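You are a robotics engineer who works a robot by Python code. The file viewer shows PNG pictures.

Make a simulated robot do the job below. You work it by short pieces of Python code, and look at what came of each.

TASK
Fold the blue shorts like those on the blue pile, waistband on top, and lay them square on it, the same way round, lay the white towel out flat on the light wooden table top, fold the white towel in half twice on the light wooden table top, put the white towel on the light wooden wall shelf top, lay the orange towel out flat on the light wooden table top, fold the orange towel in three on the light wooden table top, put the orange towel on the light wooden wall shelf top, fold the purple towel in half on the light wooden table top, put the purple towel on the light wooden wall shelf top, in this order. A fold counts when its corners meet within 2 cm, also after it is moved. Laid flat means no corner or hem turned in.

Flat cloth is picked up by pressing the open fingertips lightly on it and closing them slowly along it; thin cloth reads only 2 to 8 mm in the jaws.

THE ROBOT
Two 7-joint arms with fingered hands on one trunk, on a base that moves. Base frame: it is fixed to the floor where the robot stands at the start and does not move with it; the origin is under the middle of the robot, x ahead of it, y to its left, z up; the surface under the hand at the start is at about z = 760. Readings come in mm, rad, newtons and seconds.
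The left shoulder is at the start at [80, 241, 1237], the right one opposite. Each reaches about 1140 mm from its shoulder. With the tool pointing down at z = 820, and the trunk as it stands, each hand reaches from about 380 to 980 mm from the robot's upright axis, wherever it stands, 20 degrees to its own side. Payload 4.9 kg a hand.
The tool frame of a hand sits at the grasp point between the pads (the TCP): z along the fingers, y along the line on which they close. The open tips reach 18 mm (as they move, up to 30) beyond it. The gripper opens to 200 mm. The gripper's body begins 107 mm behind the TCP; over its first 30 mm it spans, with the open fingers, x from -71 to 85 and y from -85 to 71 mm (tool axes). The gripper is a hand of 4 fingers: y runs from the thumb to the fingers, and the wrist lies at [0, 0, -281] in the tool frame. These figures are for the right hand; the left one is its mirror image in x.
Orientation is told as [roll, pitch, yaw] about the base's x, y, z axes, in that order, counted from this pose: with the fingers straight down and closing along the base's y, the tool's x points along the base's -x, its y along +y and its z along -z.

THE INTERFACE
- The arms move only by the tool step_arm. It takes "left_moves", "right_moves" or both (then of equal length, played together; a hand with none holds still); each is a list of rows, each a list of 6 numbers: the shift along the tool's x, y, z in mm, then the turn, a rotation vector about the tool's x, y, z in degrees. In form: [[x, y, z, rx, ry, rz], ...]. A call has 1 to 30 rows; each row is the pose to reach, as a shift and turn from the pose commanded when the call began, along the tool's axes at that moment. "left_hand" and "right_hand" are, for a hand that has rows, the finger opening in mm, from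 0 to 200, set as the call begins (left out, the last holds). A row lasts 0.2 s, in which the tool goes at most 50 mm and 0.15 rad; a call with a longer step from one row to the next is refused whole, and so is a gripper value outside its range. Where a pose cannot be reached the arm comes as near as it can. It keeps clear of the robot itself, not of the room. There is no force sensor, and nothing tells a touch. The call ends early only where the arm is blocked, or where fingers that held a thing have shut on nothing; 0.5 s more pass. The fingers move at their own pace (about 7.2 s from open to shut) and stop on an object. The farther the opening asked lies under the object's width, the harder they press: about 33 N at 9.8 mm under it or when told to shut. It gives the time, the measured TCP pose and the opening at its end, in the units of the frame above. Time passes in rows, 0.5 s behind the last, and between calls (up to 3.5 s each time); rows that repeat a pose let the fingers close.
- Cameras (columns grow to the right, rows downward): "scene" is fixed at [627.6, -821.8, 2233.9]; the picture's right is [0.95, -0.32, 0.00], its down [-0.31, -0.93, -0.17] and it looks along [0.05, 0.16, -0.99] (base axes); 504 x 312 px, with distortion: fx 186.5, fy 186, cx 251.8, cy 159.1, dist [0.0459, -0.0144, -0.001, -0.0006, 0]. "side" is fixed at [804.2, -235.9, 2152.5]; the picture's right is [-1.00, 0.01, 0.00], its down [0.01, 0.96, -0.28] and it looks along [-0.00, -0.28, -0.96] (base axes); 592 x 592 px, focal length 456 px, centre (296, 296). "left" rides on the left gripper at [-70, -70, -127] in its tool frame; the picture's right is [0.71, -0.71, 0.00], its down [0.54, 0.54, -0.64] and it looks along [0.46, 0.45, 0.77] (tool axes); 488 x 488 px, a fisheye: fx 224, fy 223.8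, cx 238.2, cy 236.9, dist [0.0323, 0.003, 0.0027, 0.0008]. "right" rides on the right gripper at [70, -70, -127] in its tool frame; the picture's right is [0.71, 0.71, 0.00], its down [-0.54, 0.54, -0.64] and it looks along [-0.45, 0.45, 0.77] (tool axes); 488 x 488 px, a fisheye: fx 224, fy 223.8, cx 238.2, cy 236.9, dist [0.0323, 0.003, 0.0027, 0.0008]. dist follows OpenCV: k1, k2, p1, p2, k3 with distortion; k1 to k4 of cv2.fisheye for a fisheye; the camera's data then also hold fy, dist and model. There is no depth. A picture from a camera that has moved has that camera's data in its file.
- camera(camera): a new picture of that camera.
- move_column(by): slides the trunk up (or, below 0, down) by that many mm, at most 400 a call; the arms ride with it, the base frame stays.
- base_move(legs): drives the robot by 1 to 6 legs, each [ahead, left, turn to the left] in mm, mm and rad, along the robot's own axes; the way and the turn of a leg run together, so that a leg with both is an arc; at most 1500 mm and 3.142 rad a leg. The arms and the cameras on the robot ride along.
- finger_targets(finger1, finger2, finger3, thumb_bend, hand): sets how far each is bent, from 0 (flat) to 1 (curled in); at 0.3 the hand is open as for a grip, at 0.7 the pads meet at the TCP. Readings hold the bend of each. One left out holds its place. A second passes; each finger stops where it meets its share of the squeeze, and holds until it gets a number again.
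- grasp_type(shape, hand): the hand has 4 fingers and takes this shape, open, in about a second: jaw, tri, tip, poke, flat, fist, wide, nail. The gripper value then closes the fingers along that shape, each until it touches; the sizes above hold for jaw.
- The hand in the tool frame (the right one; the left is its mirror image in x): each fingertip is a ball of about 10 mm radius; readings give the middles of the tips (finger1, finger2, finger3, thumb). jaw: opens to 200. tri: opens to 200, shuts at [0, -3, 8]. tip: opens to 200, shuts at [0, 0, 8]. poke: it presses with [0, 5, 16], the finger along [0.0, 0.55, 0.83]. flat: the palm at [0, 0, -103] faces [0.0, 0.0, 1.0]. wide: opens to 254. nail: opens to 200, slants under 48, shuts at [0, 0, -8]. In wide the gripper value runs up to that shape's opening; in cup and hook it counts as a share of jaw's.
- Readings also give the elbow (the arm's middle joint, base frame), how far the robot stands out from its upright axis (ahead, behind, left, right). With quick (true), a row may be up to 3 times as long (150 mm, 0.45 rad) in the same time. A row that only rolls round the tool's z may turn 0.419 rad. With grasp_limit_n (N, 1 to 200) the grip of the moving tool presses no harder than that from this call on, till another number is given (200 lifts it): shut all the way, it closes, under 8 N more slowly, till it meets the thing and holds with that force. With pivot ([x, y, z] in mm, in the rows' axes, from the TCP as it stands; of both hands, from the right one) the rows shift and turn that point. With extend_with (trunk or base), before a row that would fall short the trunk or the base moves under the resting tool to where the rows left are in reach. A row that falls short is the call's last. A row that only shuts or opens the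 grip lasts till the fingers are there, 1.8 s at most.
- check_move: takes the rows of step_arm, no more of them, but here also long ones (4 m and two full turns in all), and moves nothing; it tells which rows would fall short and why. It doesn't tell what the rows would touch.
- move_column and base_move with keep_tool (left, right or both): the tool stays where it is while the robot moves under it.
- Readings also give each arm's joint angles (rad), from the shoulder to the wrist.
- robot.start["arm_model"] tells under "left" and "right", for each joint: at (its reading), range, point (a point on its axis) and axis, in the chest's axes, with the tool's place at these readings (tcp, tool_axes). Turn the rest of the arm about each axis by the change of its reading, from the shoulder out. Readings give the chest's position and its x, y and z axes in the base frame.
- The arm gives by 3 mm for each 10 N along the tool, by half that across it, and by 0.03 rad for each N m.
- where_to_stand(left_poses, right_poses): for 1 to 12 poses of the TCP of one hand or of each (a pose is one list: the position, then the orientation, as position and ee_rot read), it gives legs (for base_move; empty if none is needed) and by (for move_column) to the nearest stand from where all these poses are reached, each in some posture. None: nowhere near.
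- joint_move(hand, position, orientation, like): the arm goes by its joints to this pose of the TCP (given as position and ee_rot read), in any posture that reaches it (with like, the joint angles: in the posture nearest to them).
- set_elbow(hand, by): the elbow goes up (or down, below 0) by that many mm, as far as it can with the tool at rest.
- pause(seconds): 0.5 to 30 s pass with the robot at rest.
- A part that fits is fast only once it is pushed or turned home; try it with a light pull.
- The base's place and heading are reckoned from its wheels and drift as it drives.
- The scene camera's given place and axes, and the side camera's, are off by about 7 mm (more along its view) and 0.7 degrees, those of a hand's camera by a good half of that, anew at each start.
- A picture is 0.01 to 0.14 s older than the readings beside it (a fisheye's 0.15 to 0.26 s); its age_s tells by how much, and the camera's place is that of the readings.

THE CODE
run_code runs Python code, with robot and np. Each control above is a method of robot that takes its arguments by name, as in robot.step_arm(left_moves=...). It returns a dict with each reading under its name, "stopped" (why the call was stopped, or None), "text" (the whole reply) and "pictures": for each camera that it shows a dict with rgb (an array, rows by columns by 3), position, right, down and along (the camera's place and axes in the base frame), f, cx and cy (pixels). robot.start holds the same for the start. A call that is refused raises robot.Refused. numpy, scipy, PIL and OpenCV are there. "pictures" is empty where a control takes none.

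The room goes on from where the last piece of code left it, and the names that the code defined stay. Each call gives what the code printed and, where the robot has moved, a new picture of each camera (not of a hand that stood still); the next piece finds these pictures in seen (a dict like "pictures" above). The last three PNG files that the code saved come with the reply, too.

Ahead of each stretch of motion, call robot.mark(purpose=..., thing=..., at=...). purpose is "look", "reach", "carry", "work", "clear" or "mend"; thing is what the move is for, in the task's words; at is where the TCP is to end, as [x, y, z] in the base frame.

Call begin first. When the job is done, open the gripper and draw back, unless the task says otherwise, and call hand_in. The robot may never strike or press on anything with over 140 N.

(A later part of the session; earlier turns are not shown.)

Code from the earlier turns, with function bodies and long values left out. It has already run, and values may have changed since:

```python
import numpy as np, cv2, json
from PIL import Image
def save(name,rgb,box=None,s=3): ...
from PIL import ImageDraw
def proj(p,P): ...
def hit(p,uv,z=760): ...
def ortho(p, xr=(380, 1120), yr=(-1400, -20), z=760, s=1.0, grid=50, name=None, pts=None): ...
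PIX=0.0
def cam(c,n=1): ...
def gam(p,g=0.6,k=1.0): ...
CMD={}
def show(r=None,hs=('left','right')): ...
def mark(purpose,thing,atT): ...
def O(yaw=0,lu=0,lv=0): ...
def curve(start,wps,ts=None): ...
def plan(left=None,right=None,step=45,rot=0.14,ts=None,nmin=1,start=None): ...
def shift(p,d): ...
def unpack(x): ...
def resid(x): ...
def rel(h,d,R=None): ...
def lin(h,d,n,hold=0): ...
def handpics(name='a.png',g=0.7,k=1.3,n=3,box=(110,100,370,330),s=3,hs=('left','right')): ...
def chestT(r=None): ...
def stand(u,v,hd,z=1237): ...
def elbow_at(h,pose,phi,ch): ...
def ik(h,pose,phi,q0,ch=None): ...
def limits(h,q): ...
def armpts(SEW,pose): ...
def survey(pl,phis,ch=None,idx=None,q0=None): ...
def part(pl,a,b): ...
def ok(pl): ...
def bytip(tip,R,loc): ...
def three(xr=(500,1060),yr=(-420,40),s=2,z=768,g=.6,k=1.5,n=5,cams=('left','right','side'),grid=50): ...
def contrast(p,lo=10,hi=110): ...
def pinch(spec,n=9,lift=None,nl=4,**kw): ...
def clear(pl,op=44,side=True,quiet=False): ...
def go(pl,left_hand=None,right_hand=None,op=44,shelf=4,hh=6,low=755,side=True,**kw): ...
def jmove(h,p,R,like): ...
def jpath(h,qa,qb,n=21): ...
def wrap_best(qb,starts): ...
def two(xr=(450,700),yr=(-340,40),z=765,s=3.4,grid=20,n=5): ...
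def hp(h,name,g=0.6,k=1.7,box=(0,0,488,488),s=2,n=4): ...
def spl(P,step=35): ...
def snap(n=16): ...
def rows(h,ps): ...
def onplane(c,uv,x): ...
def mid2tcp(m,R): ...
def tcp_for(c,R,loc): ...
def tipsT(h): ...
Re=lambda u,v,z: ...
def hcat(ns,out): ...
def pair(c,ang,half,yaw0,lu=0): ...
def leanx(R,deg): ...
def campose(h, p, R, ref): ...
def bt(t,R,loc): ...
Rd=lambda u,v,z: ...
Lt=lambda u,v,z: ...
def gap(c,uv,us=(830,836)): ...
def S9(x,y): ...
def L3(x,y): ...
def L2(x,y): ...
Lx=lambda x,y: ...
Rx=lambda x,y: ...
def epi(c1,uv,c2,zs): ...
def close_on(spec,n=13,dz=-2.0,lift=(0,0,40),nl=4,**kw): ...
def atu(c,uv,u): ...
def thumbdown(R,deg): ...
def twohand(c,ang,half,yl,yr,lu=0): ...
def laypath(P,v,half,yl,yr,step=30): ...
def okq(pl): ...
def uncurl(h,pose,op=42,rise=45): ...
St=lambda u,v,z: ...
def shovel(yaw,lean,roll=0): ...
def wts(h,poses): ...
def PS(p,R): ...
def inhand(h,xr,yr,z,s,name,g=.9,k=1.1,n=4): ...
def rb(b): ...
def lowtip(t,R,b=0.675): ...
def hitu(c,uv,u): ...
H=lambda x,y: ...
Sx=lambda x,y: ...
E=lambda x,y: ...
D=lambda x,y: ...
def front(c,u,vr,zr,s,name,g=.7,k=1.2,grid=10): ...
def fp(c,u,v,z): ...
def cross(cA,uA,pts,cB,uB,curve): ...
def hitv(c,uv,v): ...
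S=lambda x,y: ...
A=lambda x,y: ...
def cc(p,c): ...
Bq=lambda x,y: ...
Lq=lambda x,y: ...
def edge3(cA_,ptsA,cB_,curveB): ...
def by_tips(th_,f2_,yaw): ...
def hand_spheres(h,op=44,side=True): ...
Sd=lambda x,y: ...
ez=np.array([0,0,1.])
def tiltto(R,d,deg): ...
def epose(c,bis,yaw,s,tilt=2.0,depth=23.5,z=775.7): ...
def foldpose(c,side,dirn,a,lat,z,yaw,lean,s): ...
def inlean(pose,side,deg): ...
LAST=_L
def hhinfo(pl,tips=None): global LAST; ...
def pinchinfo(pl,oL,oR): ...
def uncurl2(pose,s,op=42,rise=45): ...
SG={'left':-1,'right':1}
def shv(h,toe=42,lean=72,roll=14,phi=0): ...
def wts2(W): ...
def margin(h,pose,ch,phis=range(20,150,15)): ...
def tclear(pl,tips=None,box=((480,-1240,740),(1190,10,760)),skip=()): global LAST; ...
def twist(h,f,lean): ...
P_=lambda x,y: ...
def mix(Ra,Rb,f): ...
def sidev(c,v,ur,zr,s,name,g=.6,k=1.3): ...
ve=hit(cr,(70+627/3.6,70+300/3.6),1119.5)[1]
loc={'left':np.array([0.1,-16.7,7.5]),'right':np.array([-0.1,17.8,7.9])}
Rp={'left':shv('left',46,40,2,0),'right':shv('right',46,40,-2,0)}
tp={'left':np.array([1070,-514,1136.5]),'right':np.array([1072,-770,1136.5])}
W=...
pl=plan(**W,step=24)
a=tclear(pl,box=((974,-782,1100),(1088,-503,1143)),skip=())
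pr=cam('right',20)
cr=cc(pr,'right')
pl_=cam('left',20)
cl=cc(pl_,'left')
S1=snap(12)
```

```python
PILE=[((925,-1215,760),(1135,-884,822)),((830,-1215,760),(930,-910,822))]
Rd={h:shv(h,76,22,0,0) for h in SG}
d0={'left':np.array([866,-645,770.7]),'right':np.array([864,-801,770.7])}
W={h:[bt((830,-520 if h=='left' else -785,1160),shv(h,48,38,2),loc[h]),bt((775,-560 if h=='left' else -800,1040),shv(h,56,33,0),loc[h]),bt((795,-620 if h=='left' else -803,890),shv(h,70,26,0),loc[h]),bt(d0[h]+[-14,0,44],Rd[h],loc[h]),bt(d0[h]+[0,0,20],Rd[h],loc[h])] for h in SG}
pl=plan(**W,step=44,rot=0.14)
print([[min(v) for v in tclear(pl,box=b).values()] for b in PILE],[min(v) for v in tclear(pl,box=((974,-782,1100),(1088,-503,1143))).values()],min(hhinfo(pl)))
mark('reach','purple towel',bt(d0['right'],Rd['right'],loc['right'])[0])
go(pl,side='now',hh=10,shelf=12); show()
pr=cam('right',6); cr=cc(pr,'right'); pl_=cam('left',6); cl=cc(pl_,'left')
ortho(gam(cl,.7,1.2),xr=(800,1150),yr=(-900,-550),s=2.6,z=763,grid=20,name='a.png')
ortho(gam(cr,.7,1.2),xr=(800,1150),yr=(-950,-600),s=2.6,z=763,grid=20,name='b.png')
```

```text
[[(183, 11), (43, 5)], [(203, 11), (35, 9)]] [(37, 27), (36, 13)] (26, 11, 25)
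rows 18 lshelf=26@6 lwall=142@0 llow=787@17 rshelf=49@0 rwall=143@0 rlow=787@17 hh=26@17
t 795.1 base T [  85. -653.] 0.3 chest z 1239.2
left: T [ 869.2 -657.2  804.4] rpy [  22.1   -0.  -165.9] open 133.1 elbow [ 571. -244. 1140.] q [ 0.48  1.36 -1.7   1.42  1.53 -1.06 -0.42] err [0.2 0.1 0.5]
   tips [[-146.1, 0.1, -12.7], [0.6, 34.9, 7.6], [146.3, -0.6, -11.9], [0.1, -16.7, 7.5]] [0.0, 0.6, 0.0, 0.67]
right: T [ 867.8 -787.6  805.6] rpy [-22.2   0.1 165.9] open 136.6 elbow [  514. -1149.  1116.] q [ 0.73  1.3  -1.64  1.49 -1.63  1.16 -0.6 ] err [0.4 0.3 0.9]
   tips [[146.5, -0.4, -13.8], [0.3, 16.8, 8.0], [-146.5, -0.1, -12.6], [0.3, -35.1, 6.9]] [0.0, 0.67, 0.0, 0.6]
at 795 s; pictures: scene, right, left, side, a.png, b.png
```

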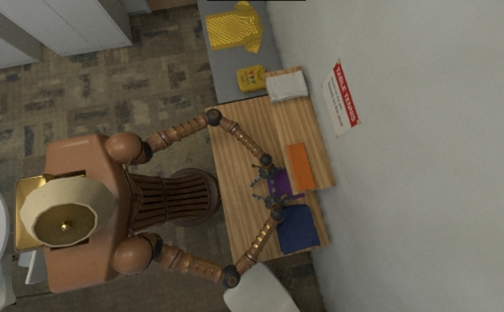

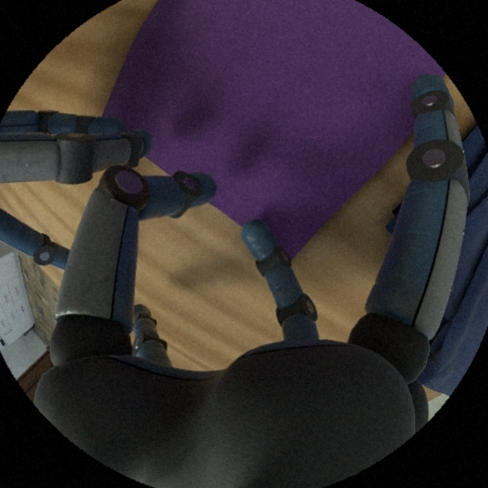

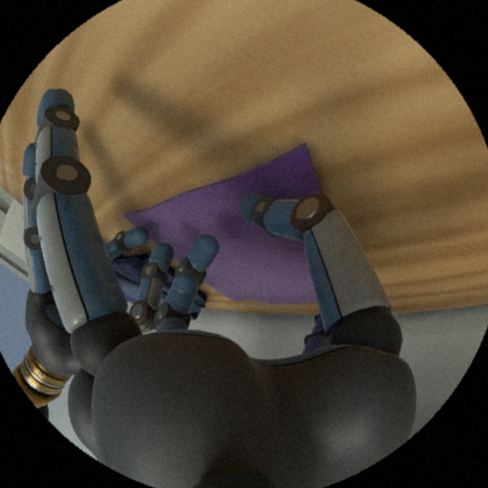

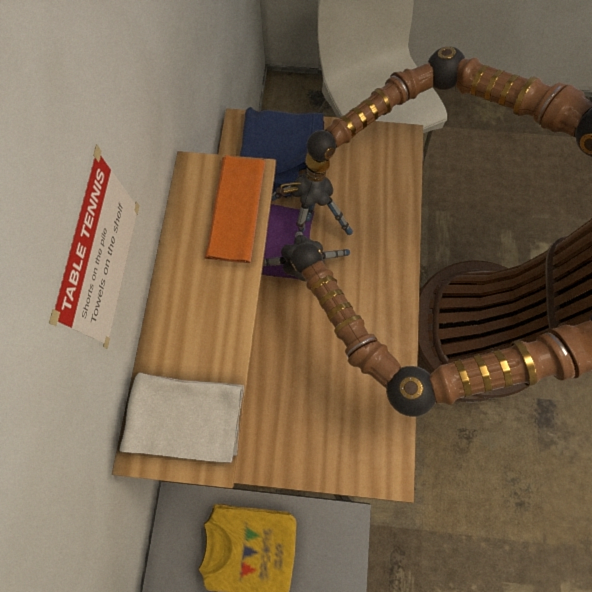

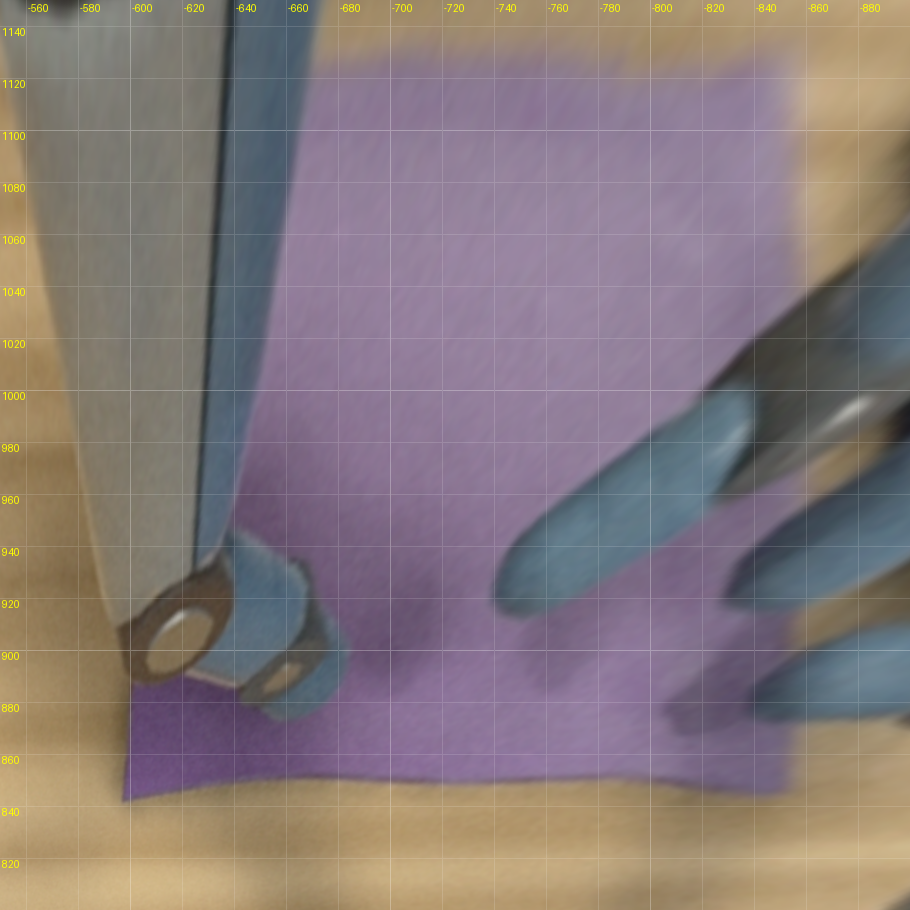

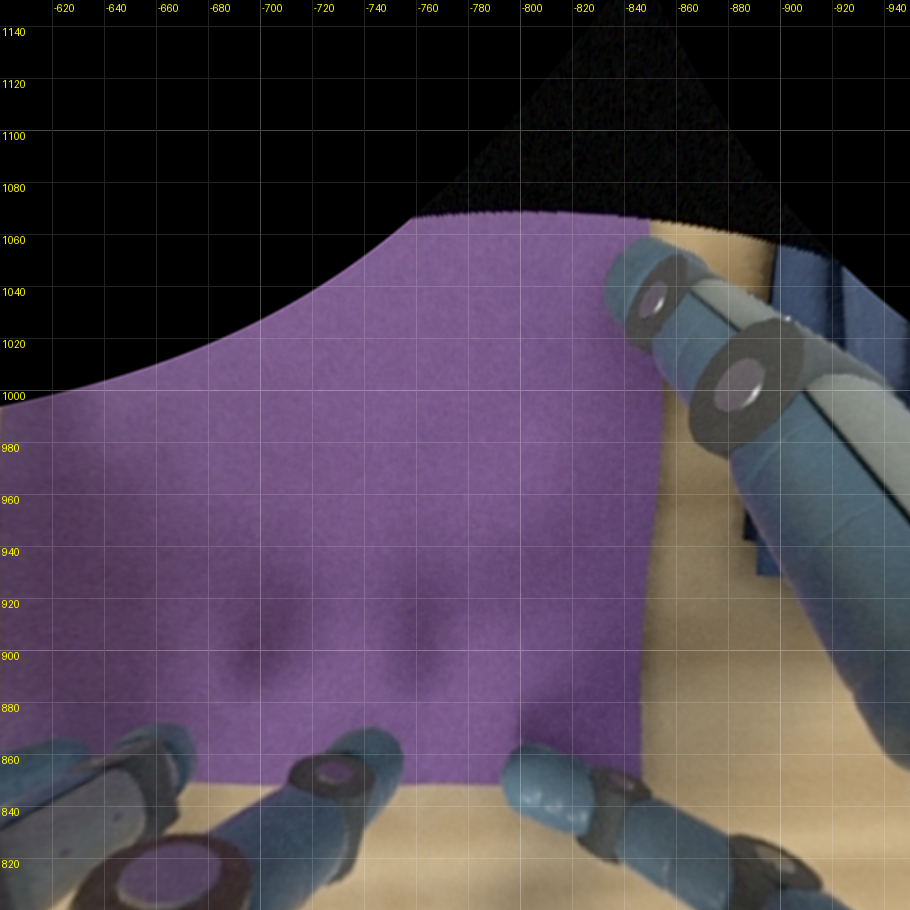

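```python
d0={'left':np.array([871,-645,770.3]),'right':np.array([870,-801,769.8])}
pl={h:[bt(d0[h]+[-dz*0.1,0,dz],Rd[h],loc[h]) for dz in(11,4,0)] for h in SG}
go(pl,side='now',hh=10); print({h:tipsT(h)[1 if h=='right' else 3] for h in SG})
dd=np.array([-305,72,0.])
pl=plan(**{h:[bt(d0[h]+dd*[.12,.05,0],Rd[h],loc[h]),bt(d0[h]+dd*[.75,.93,0],Rd[h],loc[h]),bt(d0[h]+dd,Rd[h],loc[h])] for h in SG},step=22)
mark('carry','purple towel',pl['right'][-1][0])
go(pl,side='now',hh=10); show()
S1=snap(10); ortho(gam(S1,.7,1.3),xr=(500,860),yr=(-830,-470),s=2.6,z=763,grid=20,name='c.png')
pr=cam('right',6); cr=cc(pr,'right'); pl_=cam('left',6); cl=cc(pl_,'left')
ortho(gam(cl,.7,1.2),xr=(500,860),yr=(-830,-470),s=2.6,z=763,grid=20,name='a.png')
ortho(gam(cr,.7,1.2),xr=(500,860),yr=(-830,-470),s=2.6,z=763,grid=20,name='b.png')
```

```text
rows 3 lshelf=59@0 lwall=175@2 llow=766@2 rshelf=87@0 rwall=176@2 rlow=766@2 hh=26@2
{'left': array([ 871.4, -646.4,  772.8]), 'right': array([ 869.3, -799.1,  771.8])}
rows 18 lshelf=68@0 lwall=182@0 llow=767@0 rshelf=94@0 rwall=182@0 rlow=766@0 hh=26@17
t 800.1 base T [  85. -653.] 0.3 chest z 1239.2
left: T [ 570.4 -585.1  785. ] rpy [  22.2    0.1 -165.9] open 132.5 elbow [ 448.  -84. 1119.] q [ 0.94  1.34 -1.98  2.3   1.06 -1.05  0.13] err [1.4 0.2 1.5]
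   tips [[-146.1, 0.1, -12.7], [0.6, 34.9, 7.6], [146.3, -0.6, -11.9], [0.3, -14.0, 7.2]] [0.0, 0.6, 0.0, 0.67]
right: T [ 568.3 -715.1  784.8] rpy [-22.2   0.3 165.8] open 136.6 elbow [  427. -1218.  1070.] q [ 0.99  1.22 -1.93  2.31 -2.11  1.18  0.07] err [-0.   0.8  1. ]
   tips [[146.5, -0.4, -13.8], [0.4, 15.3, 6.4], [-146.5, -0.1, -12.6], [0.3, -35.1, 6.9]] [0.0, 0.69, 0.0, 0.6]
at 800 s; pictures: scene, right, left, side, c.png, a.png, b.png
```

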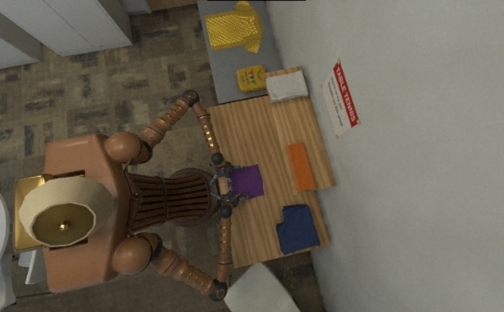

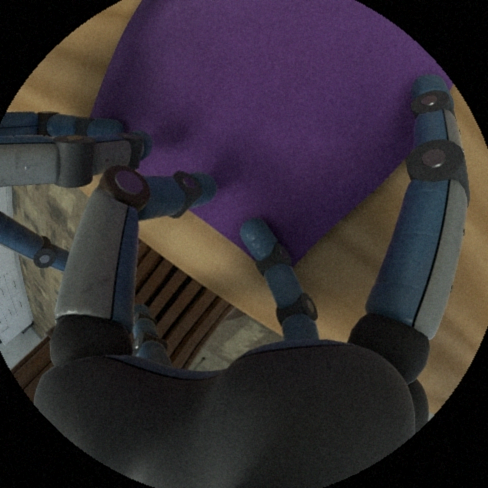

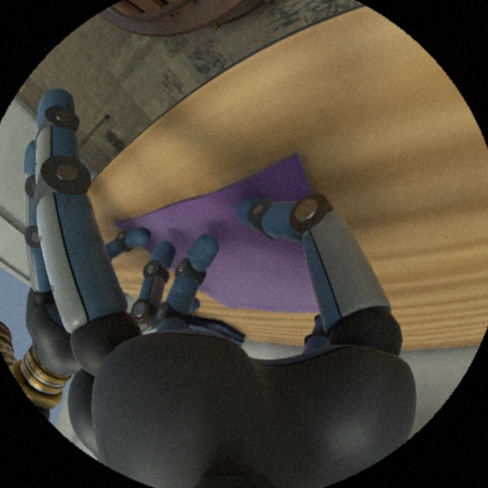

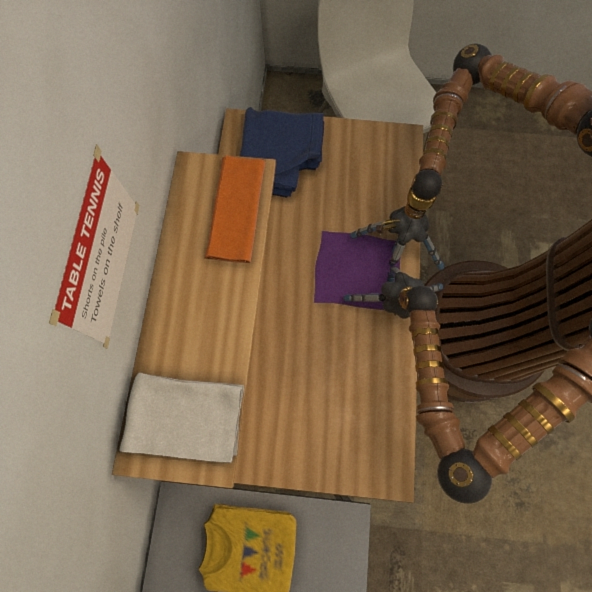

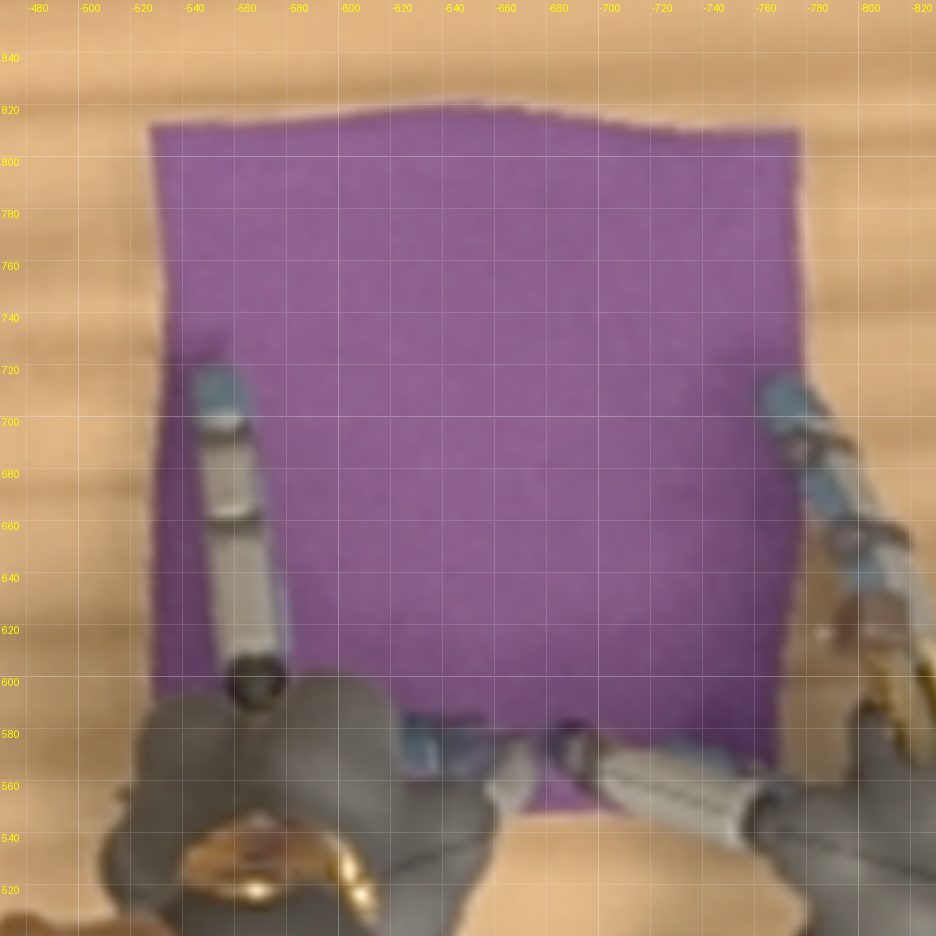

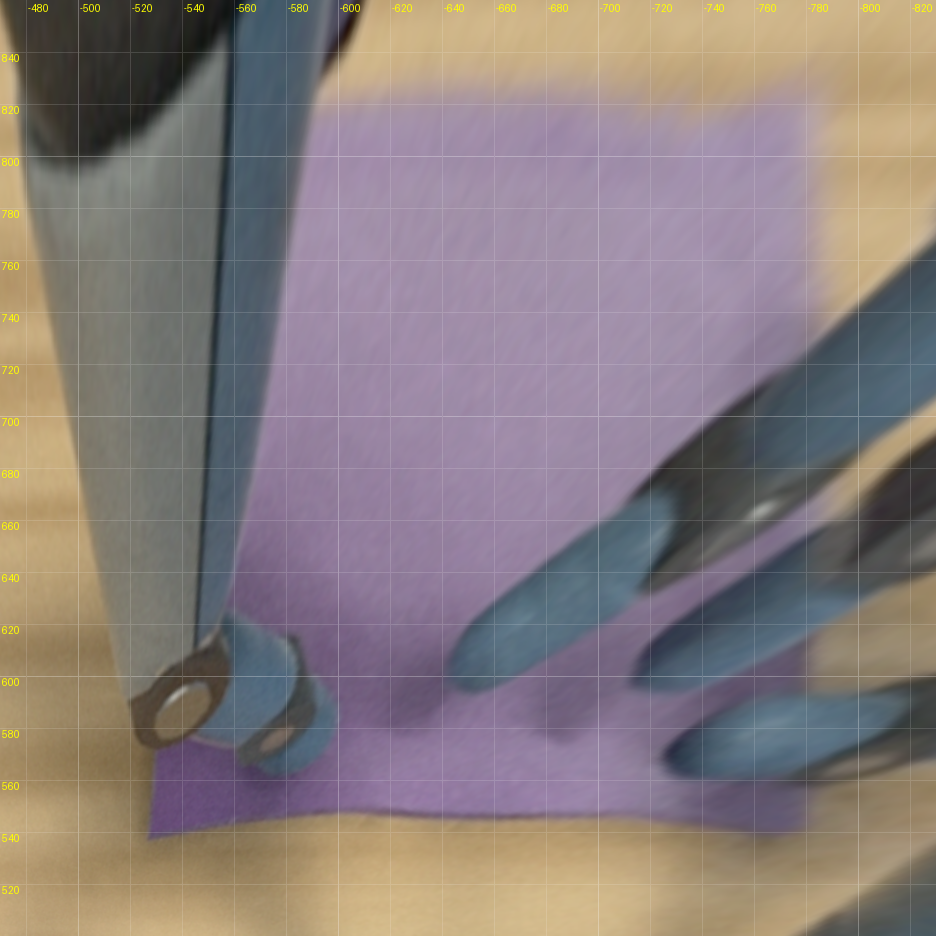

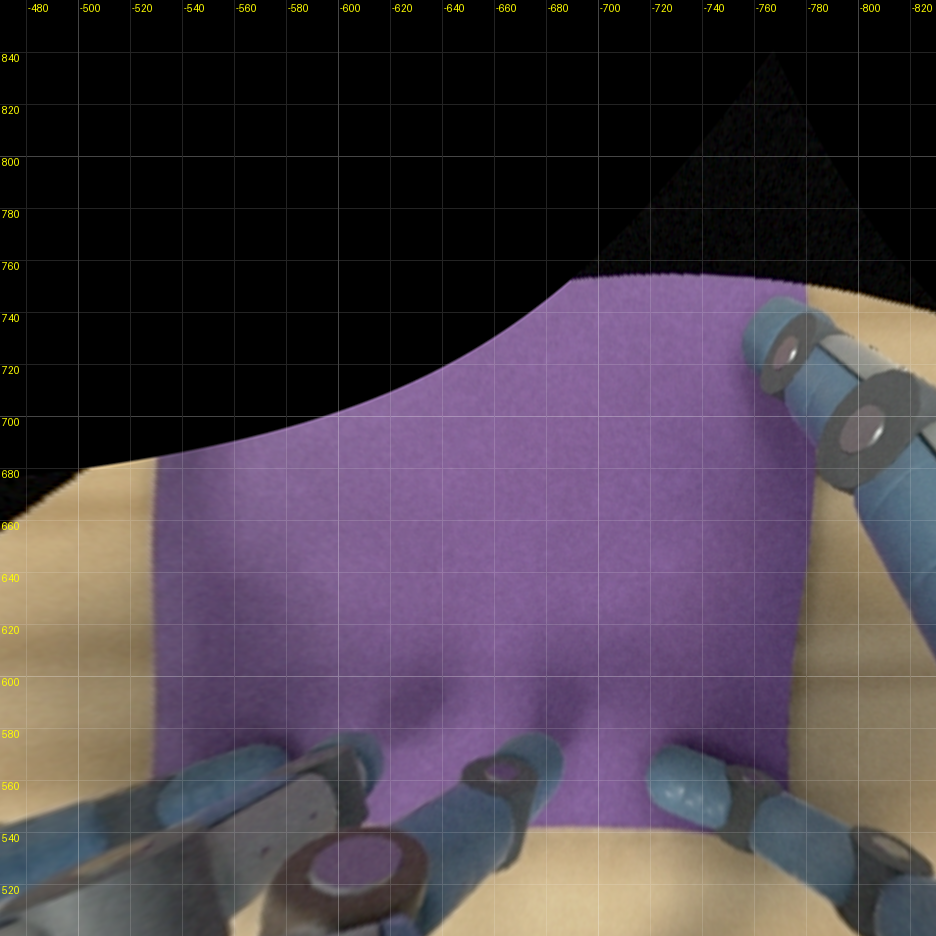

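```python
ang=0.0; e1=np.array([1.,0,0]); e2=np.array([0,1.,0])
NL=np.array([537.5,-527,0.]); NR=np.array([537,-774,0.]); FL=np.array([812,-528,0.]); FR=np.array([811,-778,0.])
def tp2(op,r,zs):  # near-corner pinch: left finger2 inner, right thumb inner
    a,b=op
    return {'left':[[-r,0,zs],[0,a,6],[r,0,zs],[0,b,6]],'right':[[r,0,zs],[0,-b,6],[-r,0,zs],[0,-a,6]]}
for al in (24,27,30,33):
    PL,yL=epose(NL,e1-e2,180+al,1); PR,yR=epose(NR,e1+e2,180-al,-1)
    o=hhinfo({'left':[PL],'right':[PR]},tp2((38,-38),146,-13))
    c=hhinfo({'left':[(PL[0]+yL*22,PL[1])],'right':[(PR[0]+yR*22,PR[1])]},tp2((21,0),146,-13))
    c2=hhinfo({'left':[(PL[0]+yL*22,PL[1])],'right':[(PR[0]+yR*22,PR[1])]},tp2((21,0),118,6))
    print(al,o,c,c2,'outer tip rel corner',(PL[0]-yL*38-NL)[:2].round(1),'inner',(PL[0]+yL*38-NL)[:2].round(1))
```

```text
24 [(76, 6, 20)] [(36, 6, 20)] [(40, 9, 23)] outer tip rel corner [ 1.2 18.1] inner [ 32.1 -51.3]
27 [(62, 6, 20)] [(23, 6, 20)] [(43, 31, 33)] outer tip rel corner [-0.6 17.2] inner [ 33.9 -50.5]
30 [(49, 6, 20)] [(10, 6, 20)] [(37, 6, 20)] outer tip rel corner [-2.4 16.3] inner [ 35.6 -49.5]
33 [(35, 6, 20)] [(-1, 6, 20)] [(28, 6, 20)] outer tip rel corner [-4.1 15.3] inner [ 37.3 -48.5]
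at 800 s; pictures: none, as the robot has not moved
```

```python
from scipy.optimize import minimize
def bisv(deg,su,sv): return np.array([su*np.sin(np.radians(deg)),sv*np.cos(np.radians(deg)),0])
PL,yL=epose(NL,bisv(39,1,-1),208,1); PR,yR=epose(NR,bisv(39,1,1),152,-1)
st={'left':(PL[0]+yL*22+[8,0,26],PL[1]),'right':(PR[0]+yR*22+[8,0,26],PR[1])}
PO={'left':np.array([0,10.,5]),'right':np.array([0,-10.,5])}
print({h:(st[h][0]+st[h][1]@PO[h]).round(1) for h in st})
# pinch path: a from near edge, lat, z
ppath=[(54,41,822),(80,36,853),(116,33,874),(156,32,874),(196,31,848),(226,30,812),(243,29,786)]
def mkfold(x):
    yl=[x[0],x[1],x[2],x[3],330,328,326]; yr=[152,x[4],x[5],x[6],x[7],40,34]
    kl=[x[8]*.5,x[8],x[9],x[10],4,2,0]; kr=[x[11]*.5,x[11],x[12],x[13],x[13]*.6,2,0]; ln=[0,0,2,7,14,22,26]
    W={}
    for h,c,side,ys,ks,s in(('left',NL,e2,yl,kl,1),('right',NR,-e2,yr,kr,-1)):
        W[h]=[]
        for (a,lat,z),y,k,l in zip(ppath,ys,ks,ln):
            R=O(y); R=tiltto(R,-s*R[:,1],l); R=tiltto(R,-side,k)
            W[h].append(bt(c+e1*a-side*lat+ez*z,R,PO[h]))
    return W
def sample(W,ts,start,n=36):
    cs={h:curve(start[h],W[h],ts) for h in W}; return {h:[cs[h](s) for s in np.linspace(0.02,1,n)] for h in W}
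def hhf(pl,tips):
    global LAST
    _L=LAST; LAST=dict(LAST)
    for h in('left','right'): LAST[h+'_fingertips']=tips[h]
    S={h:hand_spheres(h,0,'now') for h in('left','right')}; LAST=_L
    P={h:np.array([p for p,R in pl[h]])[:,None]+np.einsum('nij,kj->nki',np.array([R for p,R in pl[h]]),S[h][:,:3]) for h in pl}
    D=np.linalg.norm(P['left'][:,:,None]-P['right'][:,None],axis=3)-S['left'][:,3][None,:,None]-S['right'][:,3][None,None]
    return D.min((1,2))
tsP=[0,1,2.1,3.2,4.3,5.4,6.4,7.1]
T120=tp2((21,0),122,5)
def cost(x):
    d=hhf(sample(mkfold(x),tsP,st),T120); return np.log(np.exp(-d/3).sum())*3+0.004*((x[8:]-8)**2).sum()
x0=np.array([235,272,308,330,152,140,105,62,8,8,6,8,10,10.])
print(hhf(sample(mkfold(x0),tsP,st),T120).round())
res=minimize(cost,x0,method='L-BFGS-B',bounds=[(215,245),(245,285),(285,325),(320,338),(140,162),(115,160),(80,125),(50,80)]+[(4,18)]*6,options=dict(maxiter=25,eps=.5))
print(res.x.round()); print(hhf(sample(mkfold(res.x),tsP,st),T120).round()); print(hhf(sample(mkfold(res.x),tsP,st),tp2((21,0),140,-8)).round())
```

```text
{'left': array([ 575.4, -573.7,  797.1]), 'right': array([ 574.9, -727.3,  797.1])}
[32. 25. 21. 19. 20. 25. 33. 43. 35. 23. 15. 12. 15. 23. 34. 36. 35. 35. 36. 38. 27. 20. 15. 19. 28. 41. 36. 28. 19. 13. 11. 11. 12. 14. 16. 18.]
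[215. 255. 321. 320. 147. 118.  96.  80.   8.   8.  10.   9.   8.   8.]
[38. 40. 40. 38. 36. 33. 26. 21. 25. 34. 45. 26. 20. 35. 30. 30. 32. 29. 26. 23. 23. 24. 23. 23. 23. 25. 28. 34. 42. 26. 12. 11. 13. 15. 17. 18.]
[22. 24. 23. 22. 20. 16. 11. 12. 21. 30. 40. 17. -2. 24. 30. 29. 21. 15. 11.  6.  4.  5.  7.  6.  7. 10. 16. 27. 39. 24. 10.  1.  2.  4.  6.  7.]
at 800 s; pictures: none, as the robot has not moved
```

```python
W={h:[(CMD[h][0]+[0,-SG[h]*2,13],CMD[h][1]),(P_[0]+[0,SG[h]*8,30],mix(CMD[h][1],P_[1],.7)),(P_[0]+[0,0,20],P_[1])] for h,P_ in(('left',PL),('right',PR))}
pl=plan(**W,step=20,rot=0.1,ts=[0,1,3.4,4.6])
mark('reach','purple towel',PR[0])
a={h:pl[h][:2] for h in pl}; b={h:pl[h][2:] for h in pl}
print([round(bt_[0][2]) for bt_ in pl['left']])
go(pl,left_hand=56,right_hand=56,side='now',hh=10); show()
pl_=cam('left',6); pr=cam('right',6); cl=cc(pl_,'left'); cr=cc(pr,'right')
ortho(gam(cl,.6,1.3),xr=(490,610),yr=(-600,-480),s=6,z=763,grid=10,name='a.png',pts=[NL])
ortho(gam(cr,.6,1.3),xr=(490,610),yr=(-820,-700),s=6,z=763,grid=10,name='b.png',pts=[NR])
```

```text
[788, 795, 799, 802, 804, 806, 804, 799, 796]
rows 9 lshelf=350@8 lwall=480@0 llow=772@0 rshelf=314@2 rwall=481@1 rlow=772@0 hh=26@0
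t 802.4 base T [  85. -653.] 0.3 chest z 1240.4
left: T [ 552.7 -545.1  796. ] rpy [   2.    -0.1 -152. ] open 55.0 elbow [ 507. -131. 1158.] q [ 0.77  1.42 -1.93  2.29  1.2  -1.38  0.49] err [0.4 0.2 0.3]
   tips [[-146.1, 0.1, -12.7], [0.1, 38.3, 8.7], [146.3, -0.6, -11.9], [0.8, -38.2, 7.6]] [0.0, 0.59, 0.0, 0.59]
right: T [ 551.6 -755.   795.8] rpy [ -1.9   0.2 152.2] open 56.3 elbow [  490. -1174.  1105.] q [ 0.81  1.29 -1.87  2.3  -2.    1.52  0.45] err [-0.2  0.8  0.1]
   tips [[146.5, -0.4, -13.8], [0.1, 38.8, 7.8], [-146.5, -0.1, -12.6], [-0.2, -38.3, 8.7]] [0.0, 0.59, 0.0, 0.59]
at 802 s; pictures: scene, right, left, side, a.png, b.png
```

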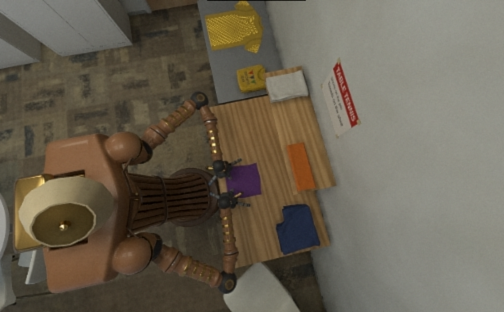

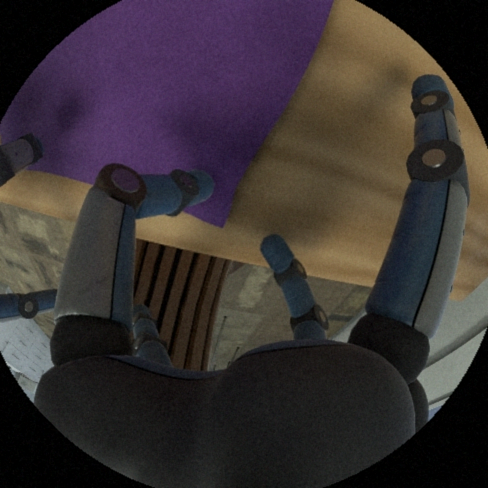

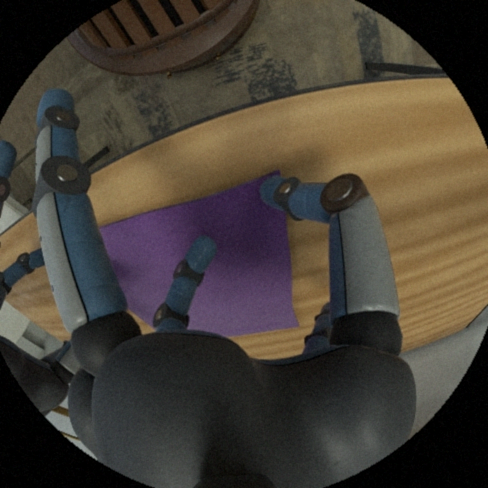

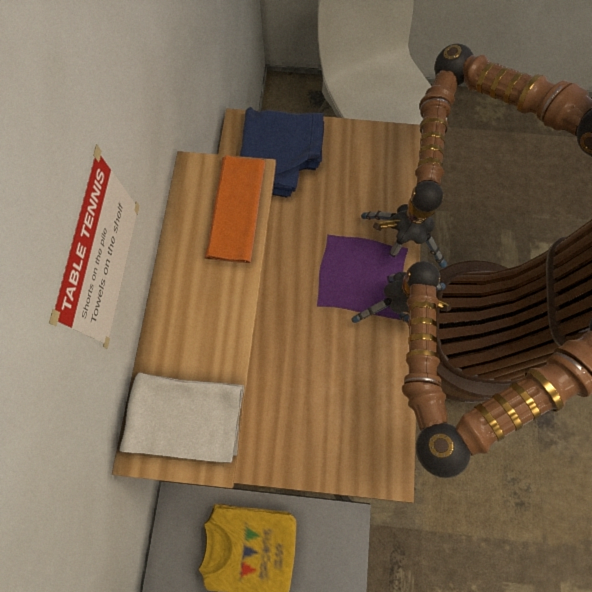

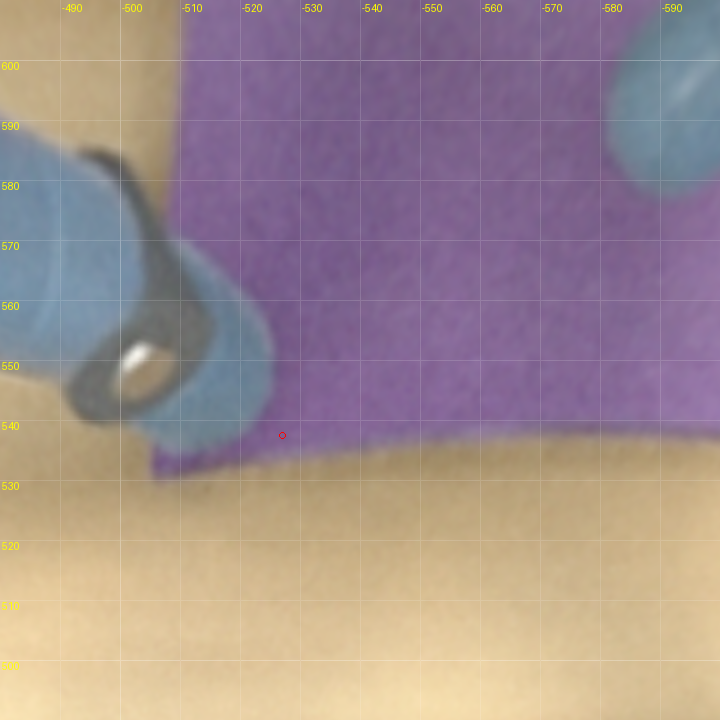

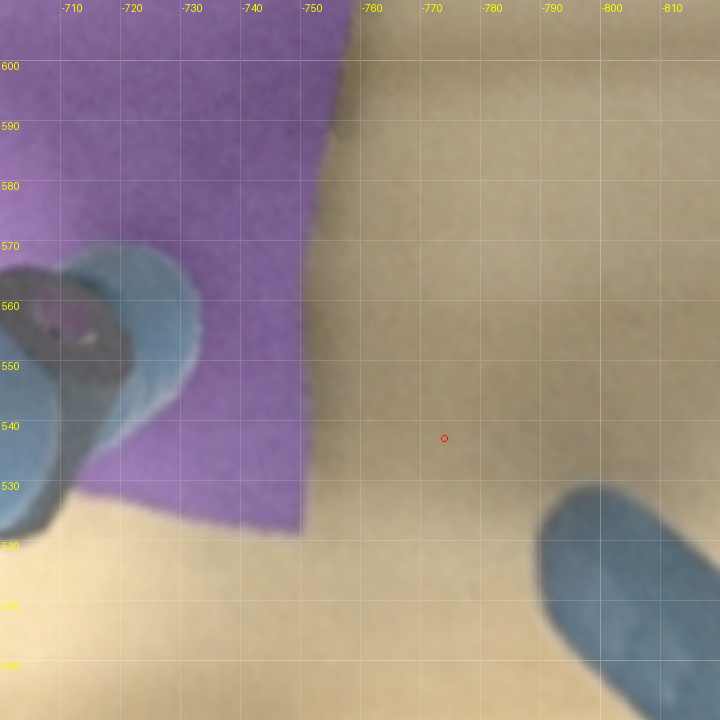

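```python
S1=snap(14)
pts=[hit(S1,proj(S1,t),763) for h in SG for t in tipsT(h)]
ortho(gam(S1,.7,1.3),xr=(490,850),yr=(-830,-440),s=2.6,z=763,grid=20,name='a.png',pts=pts)
ortho(gam(cl,.7,1.2),xr=(490,850),yr=(-830,-440),s=2.6,z=763,grid=20,name='b.png')
ortho(gam(cr,.7,1.2),xr=(490,850),yr=(-830,-440),s=2.6,z=763,grid=20,name='c.png')
```

```text
at 802 s; pictures: a.png, b.png, c.png
```

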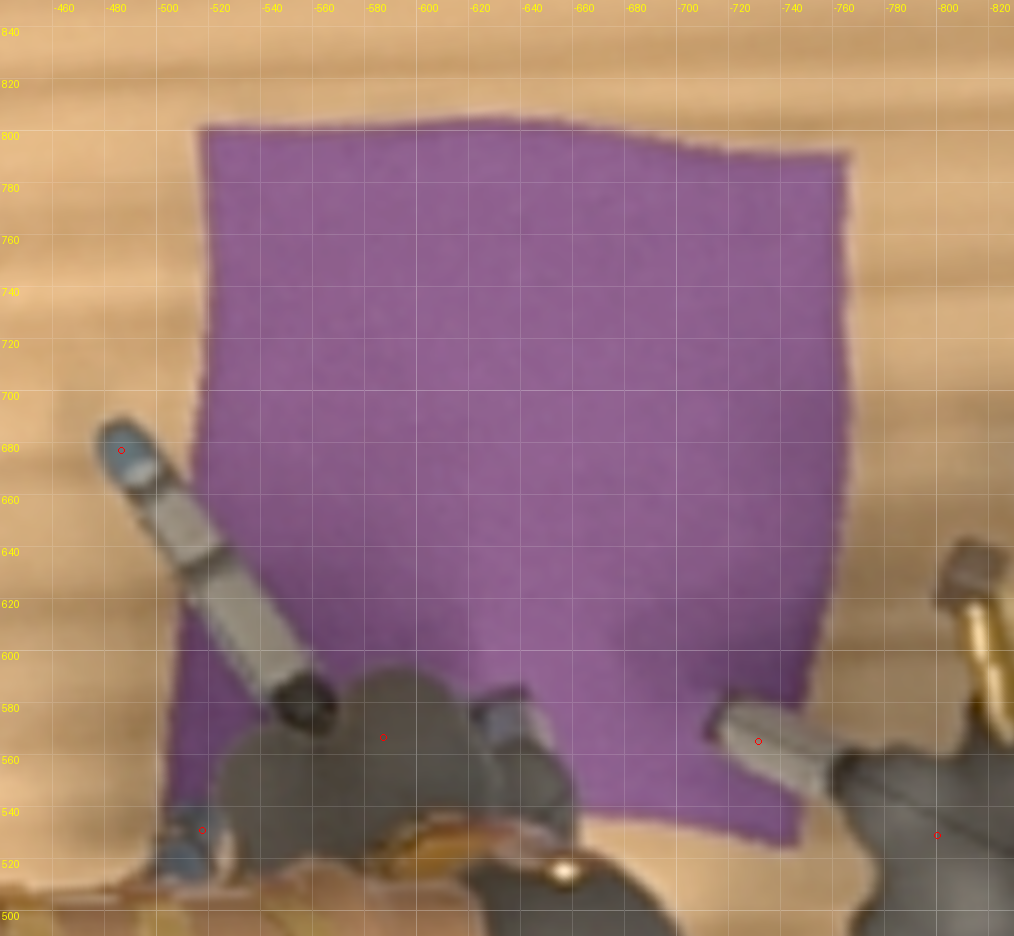

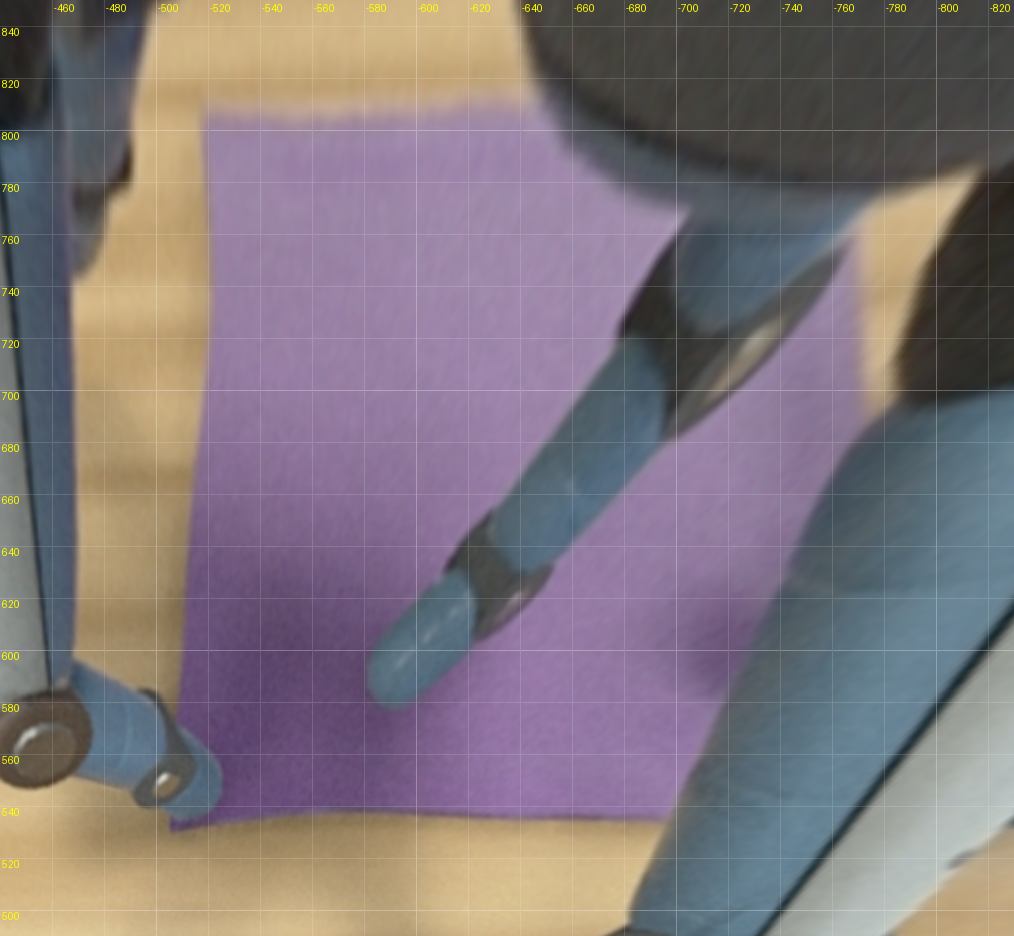

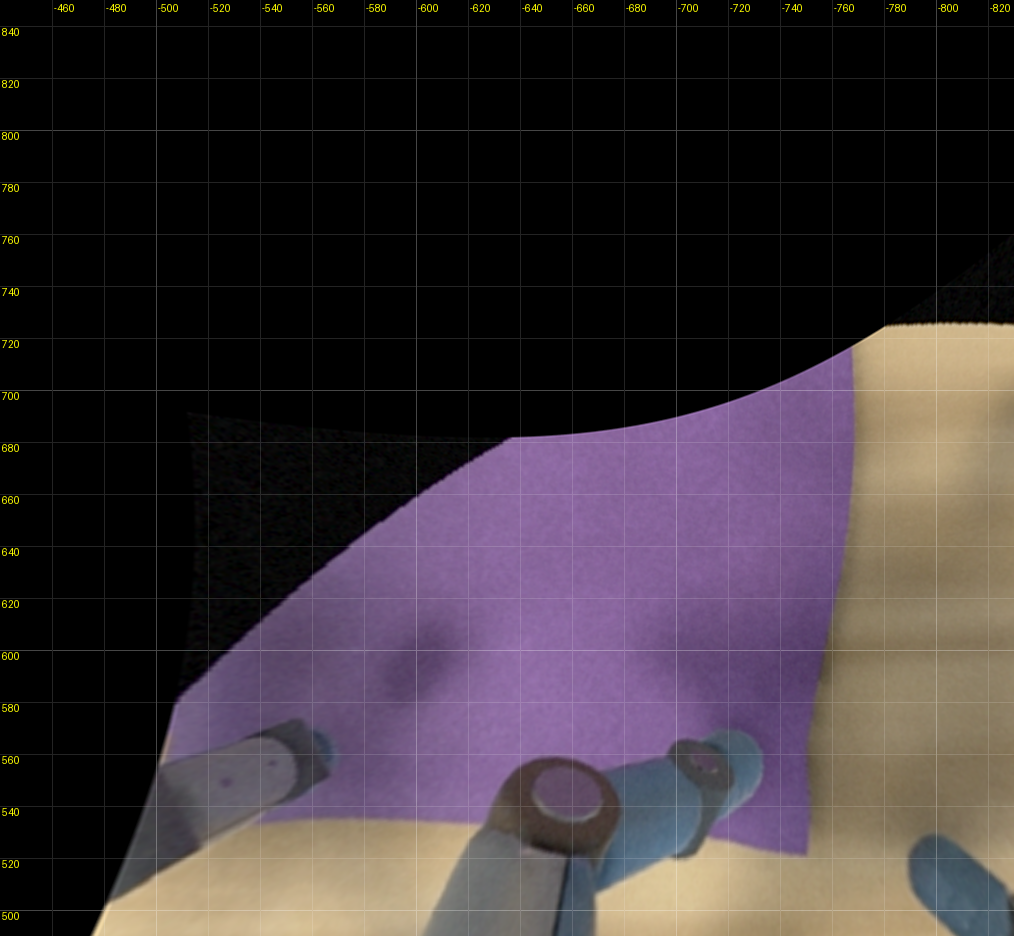

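```python
ang=-2.6; e1=np.array([np.cos(np.radians(ang)),np.sin(np.radians(ang)),0]); e2=np.array([-e1[1],e1[0],0])
NL=np.array([530.5,-505,0.]); NR=np.array([521.5,-750.5,0.]); FL=np.array([802,-517.5,0.]); FR=np.array([791,-768.5,0.])
def bis(deg,a,b): return a*np.sin(np.radians(deg))+b*np.cos(np.radians(deg))
PL,yL=epose(NL,bis(39,e1,-e2),208+ang,1); PR,yR=epose(NR,bis(39,e1,e2),152+ang,-1,z=775.5)
pl=plan(left=[(PL[0]+[0,0,16],PL[1])],right=[(PR[0]+[0,0,16],PR[1])],step=12)
for h,P_ in(('left',PL),('right',PR)): pl[h]+=[(P_[0]+[0,0,dz],P_[1]) for dz in(10,4,0)]
go(pl,op=56)
print(hhinfo({'left':[(PL[0]+yL*22,PL[1])],'right':[(PR[0]+yR*22,PR[1])]},tp2((21,0),146,-13)))
mark('work','purple towel',FR+[-35,36,795])
close_on({'left':yL*22,'right':yR*22},n=13,dz=-1.5,lift=(8,0,26),nl=3); show()
pl_=cam('left',6); pr=cam('right',6)
save('a.png',gam(pl_,.55,1.25)['rgb'],(150,130,330,310),4)
save('b.png',gam(pr,.55,1.25)['rgb'],(150,130,330,310),4)
```

```text
rows 6 lshelf=352@0 lwall=510@0 llow=756@5 rshelf=322@0 rwall=515@0 rlow=756@5 hh=53@5
[(14, 6, 20)]
t 808.4 base T [  85. -653.] 0.3 chest z 1241.0
left: T [ 562.7 -544.4  799.2] rpy [   2.1   -0.1 -154.6] open 17.0 elbow [ 508. -131. 1163.] q [ 0.77  1.43 -1.92  2.27  1.22 -1.37  0.43] err [ 0.8 -0.6 -0.8]
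   tips [[-114.9, 0.1, 7.5], [-0.6, 24.0, 4.3], [117.3, 0.0, 6.0], [0.5, 1.6, 4.5]] [0.26, 0.66, 0.25, 0.7]
right: T [ 556.4 -713.7  799.3] rpy [ -1.8  -0.  149.5] open 15.7 elbow [  515. -1135.  1094.] q [ 0.7   1.26 -1.82  2.25 -1.99  1.55  0.55] err [ 0.1  0.3 -0.5]
   tips [[119.6, -0.2, 3.7], [-0.1, -3.6, 5.8], [-120.8, -0.2, 3.7], [-0.3, -25.3, 6.3]] [0.23, 0.73, 0.23, 0.62]
at 808 s; pictures: scene, right, left, side, a.png, b.png
```

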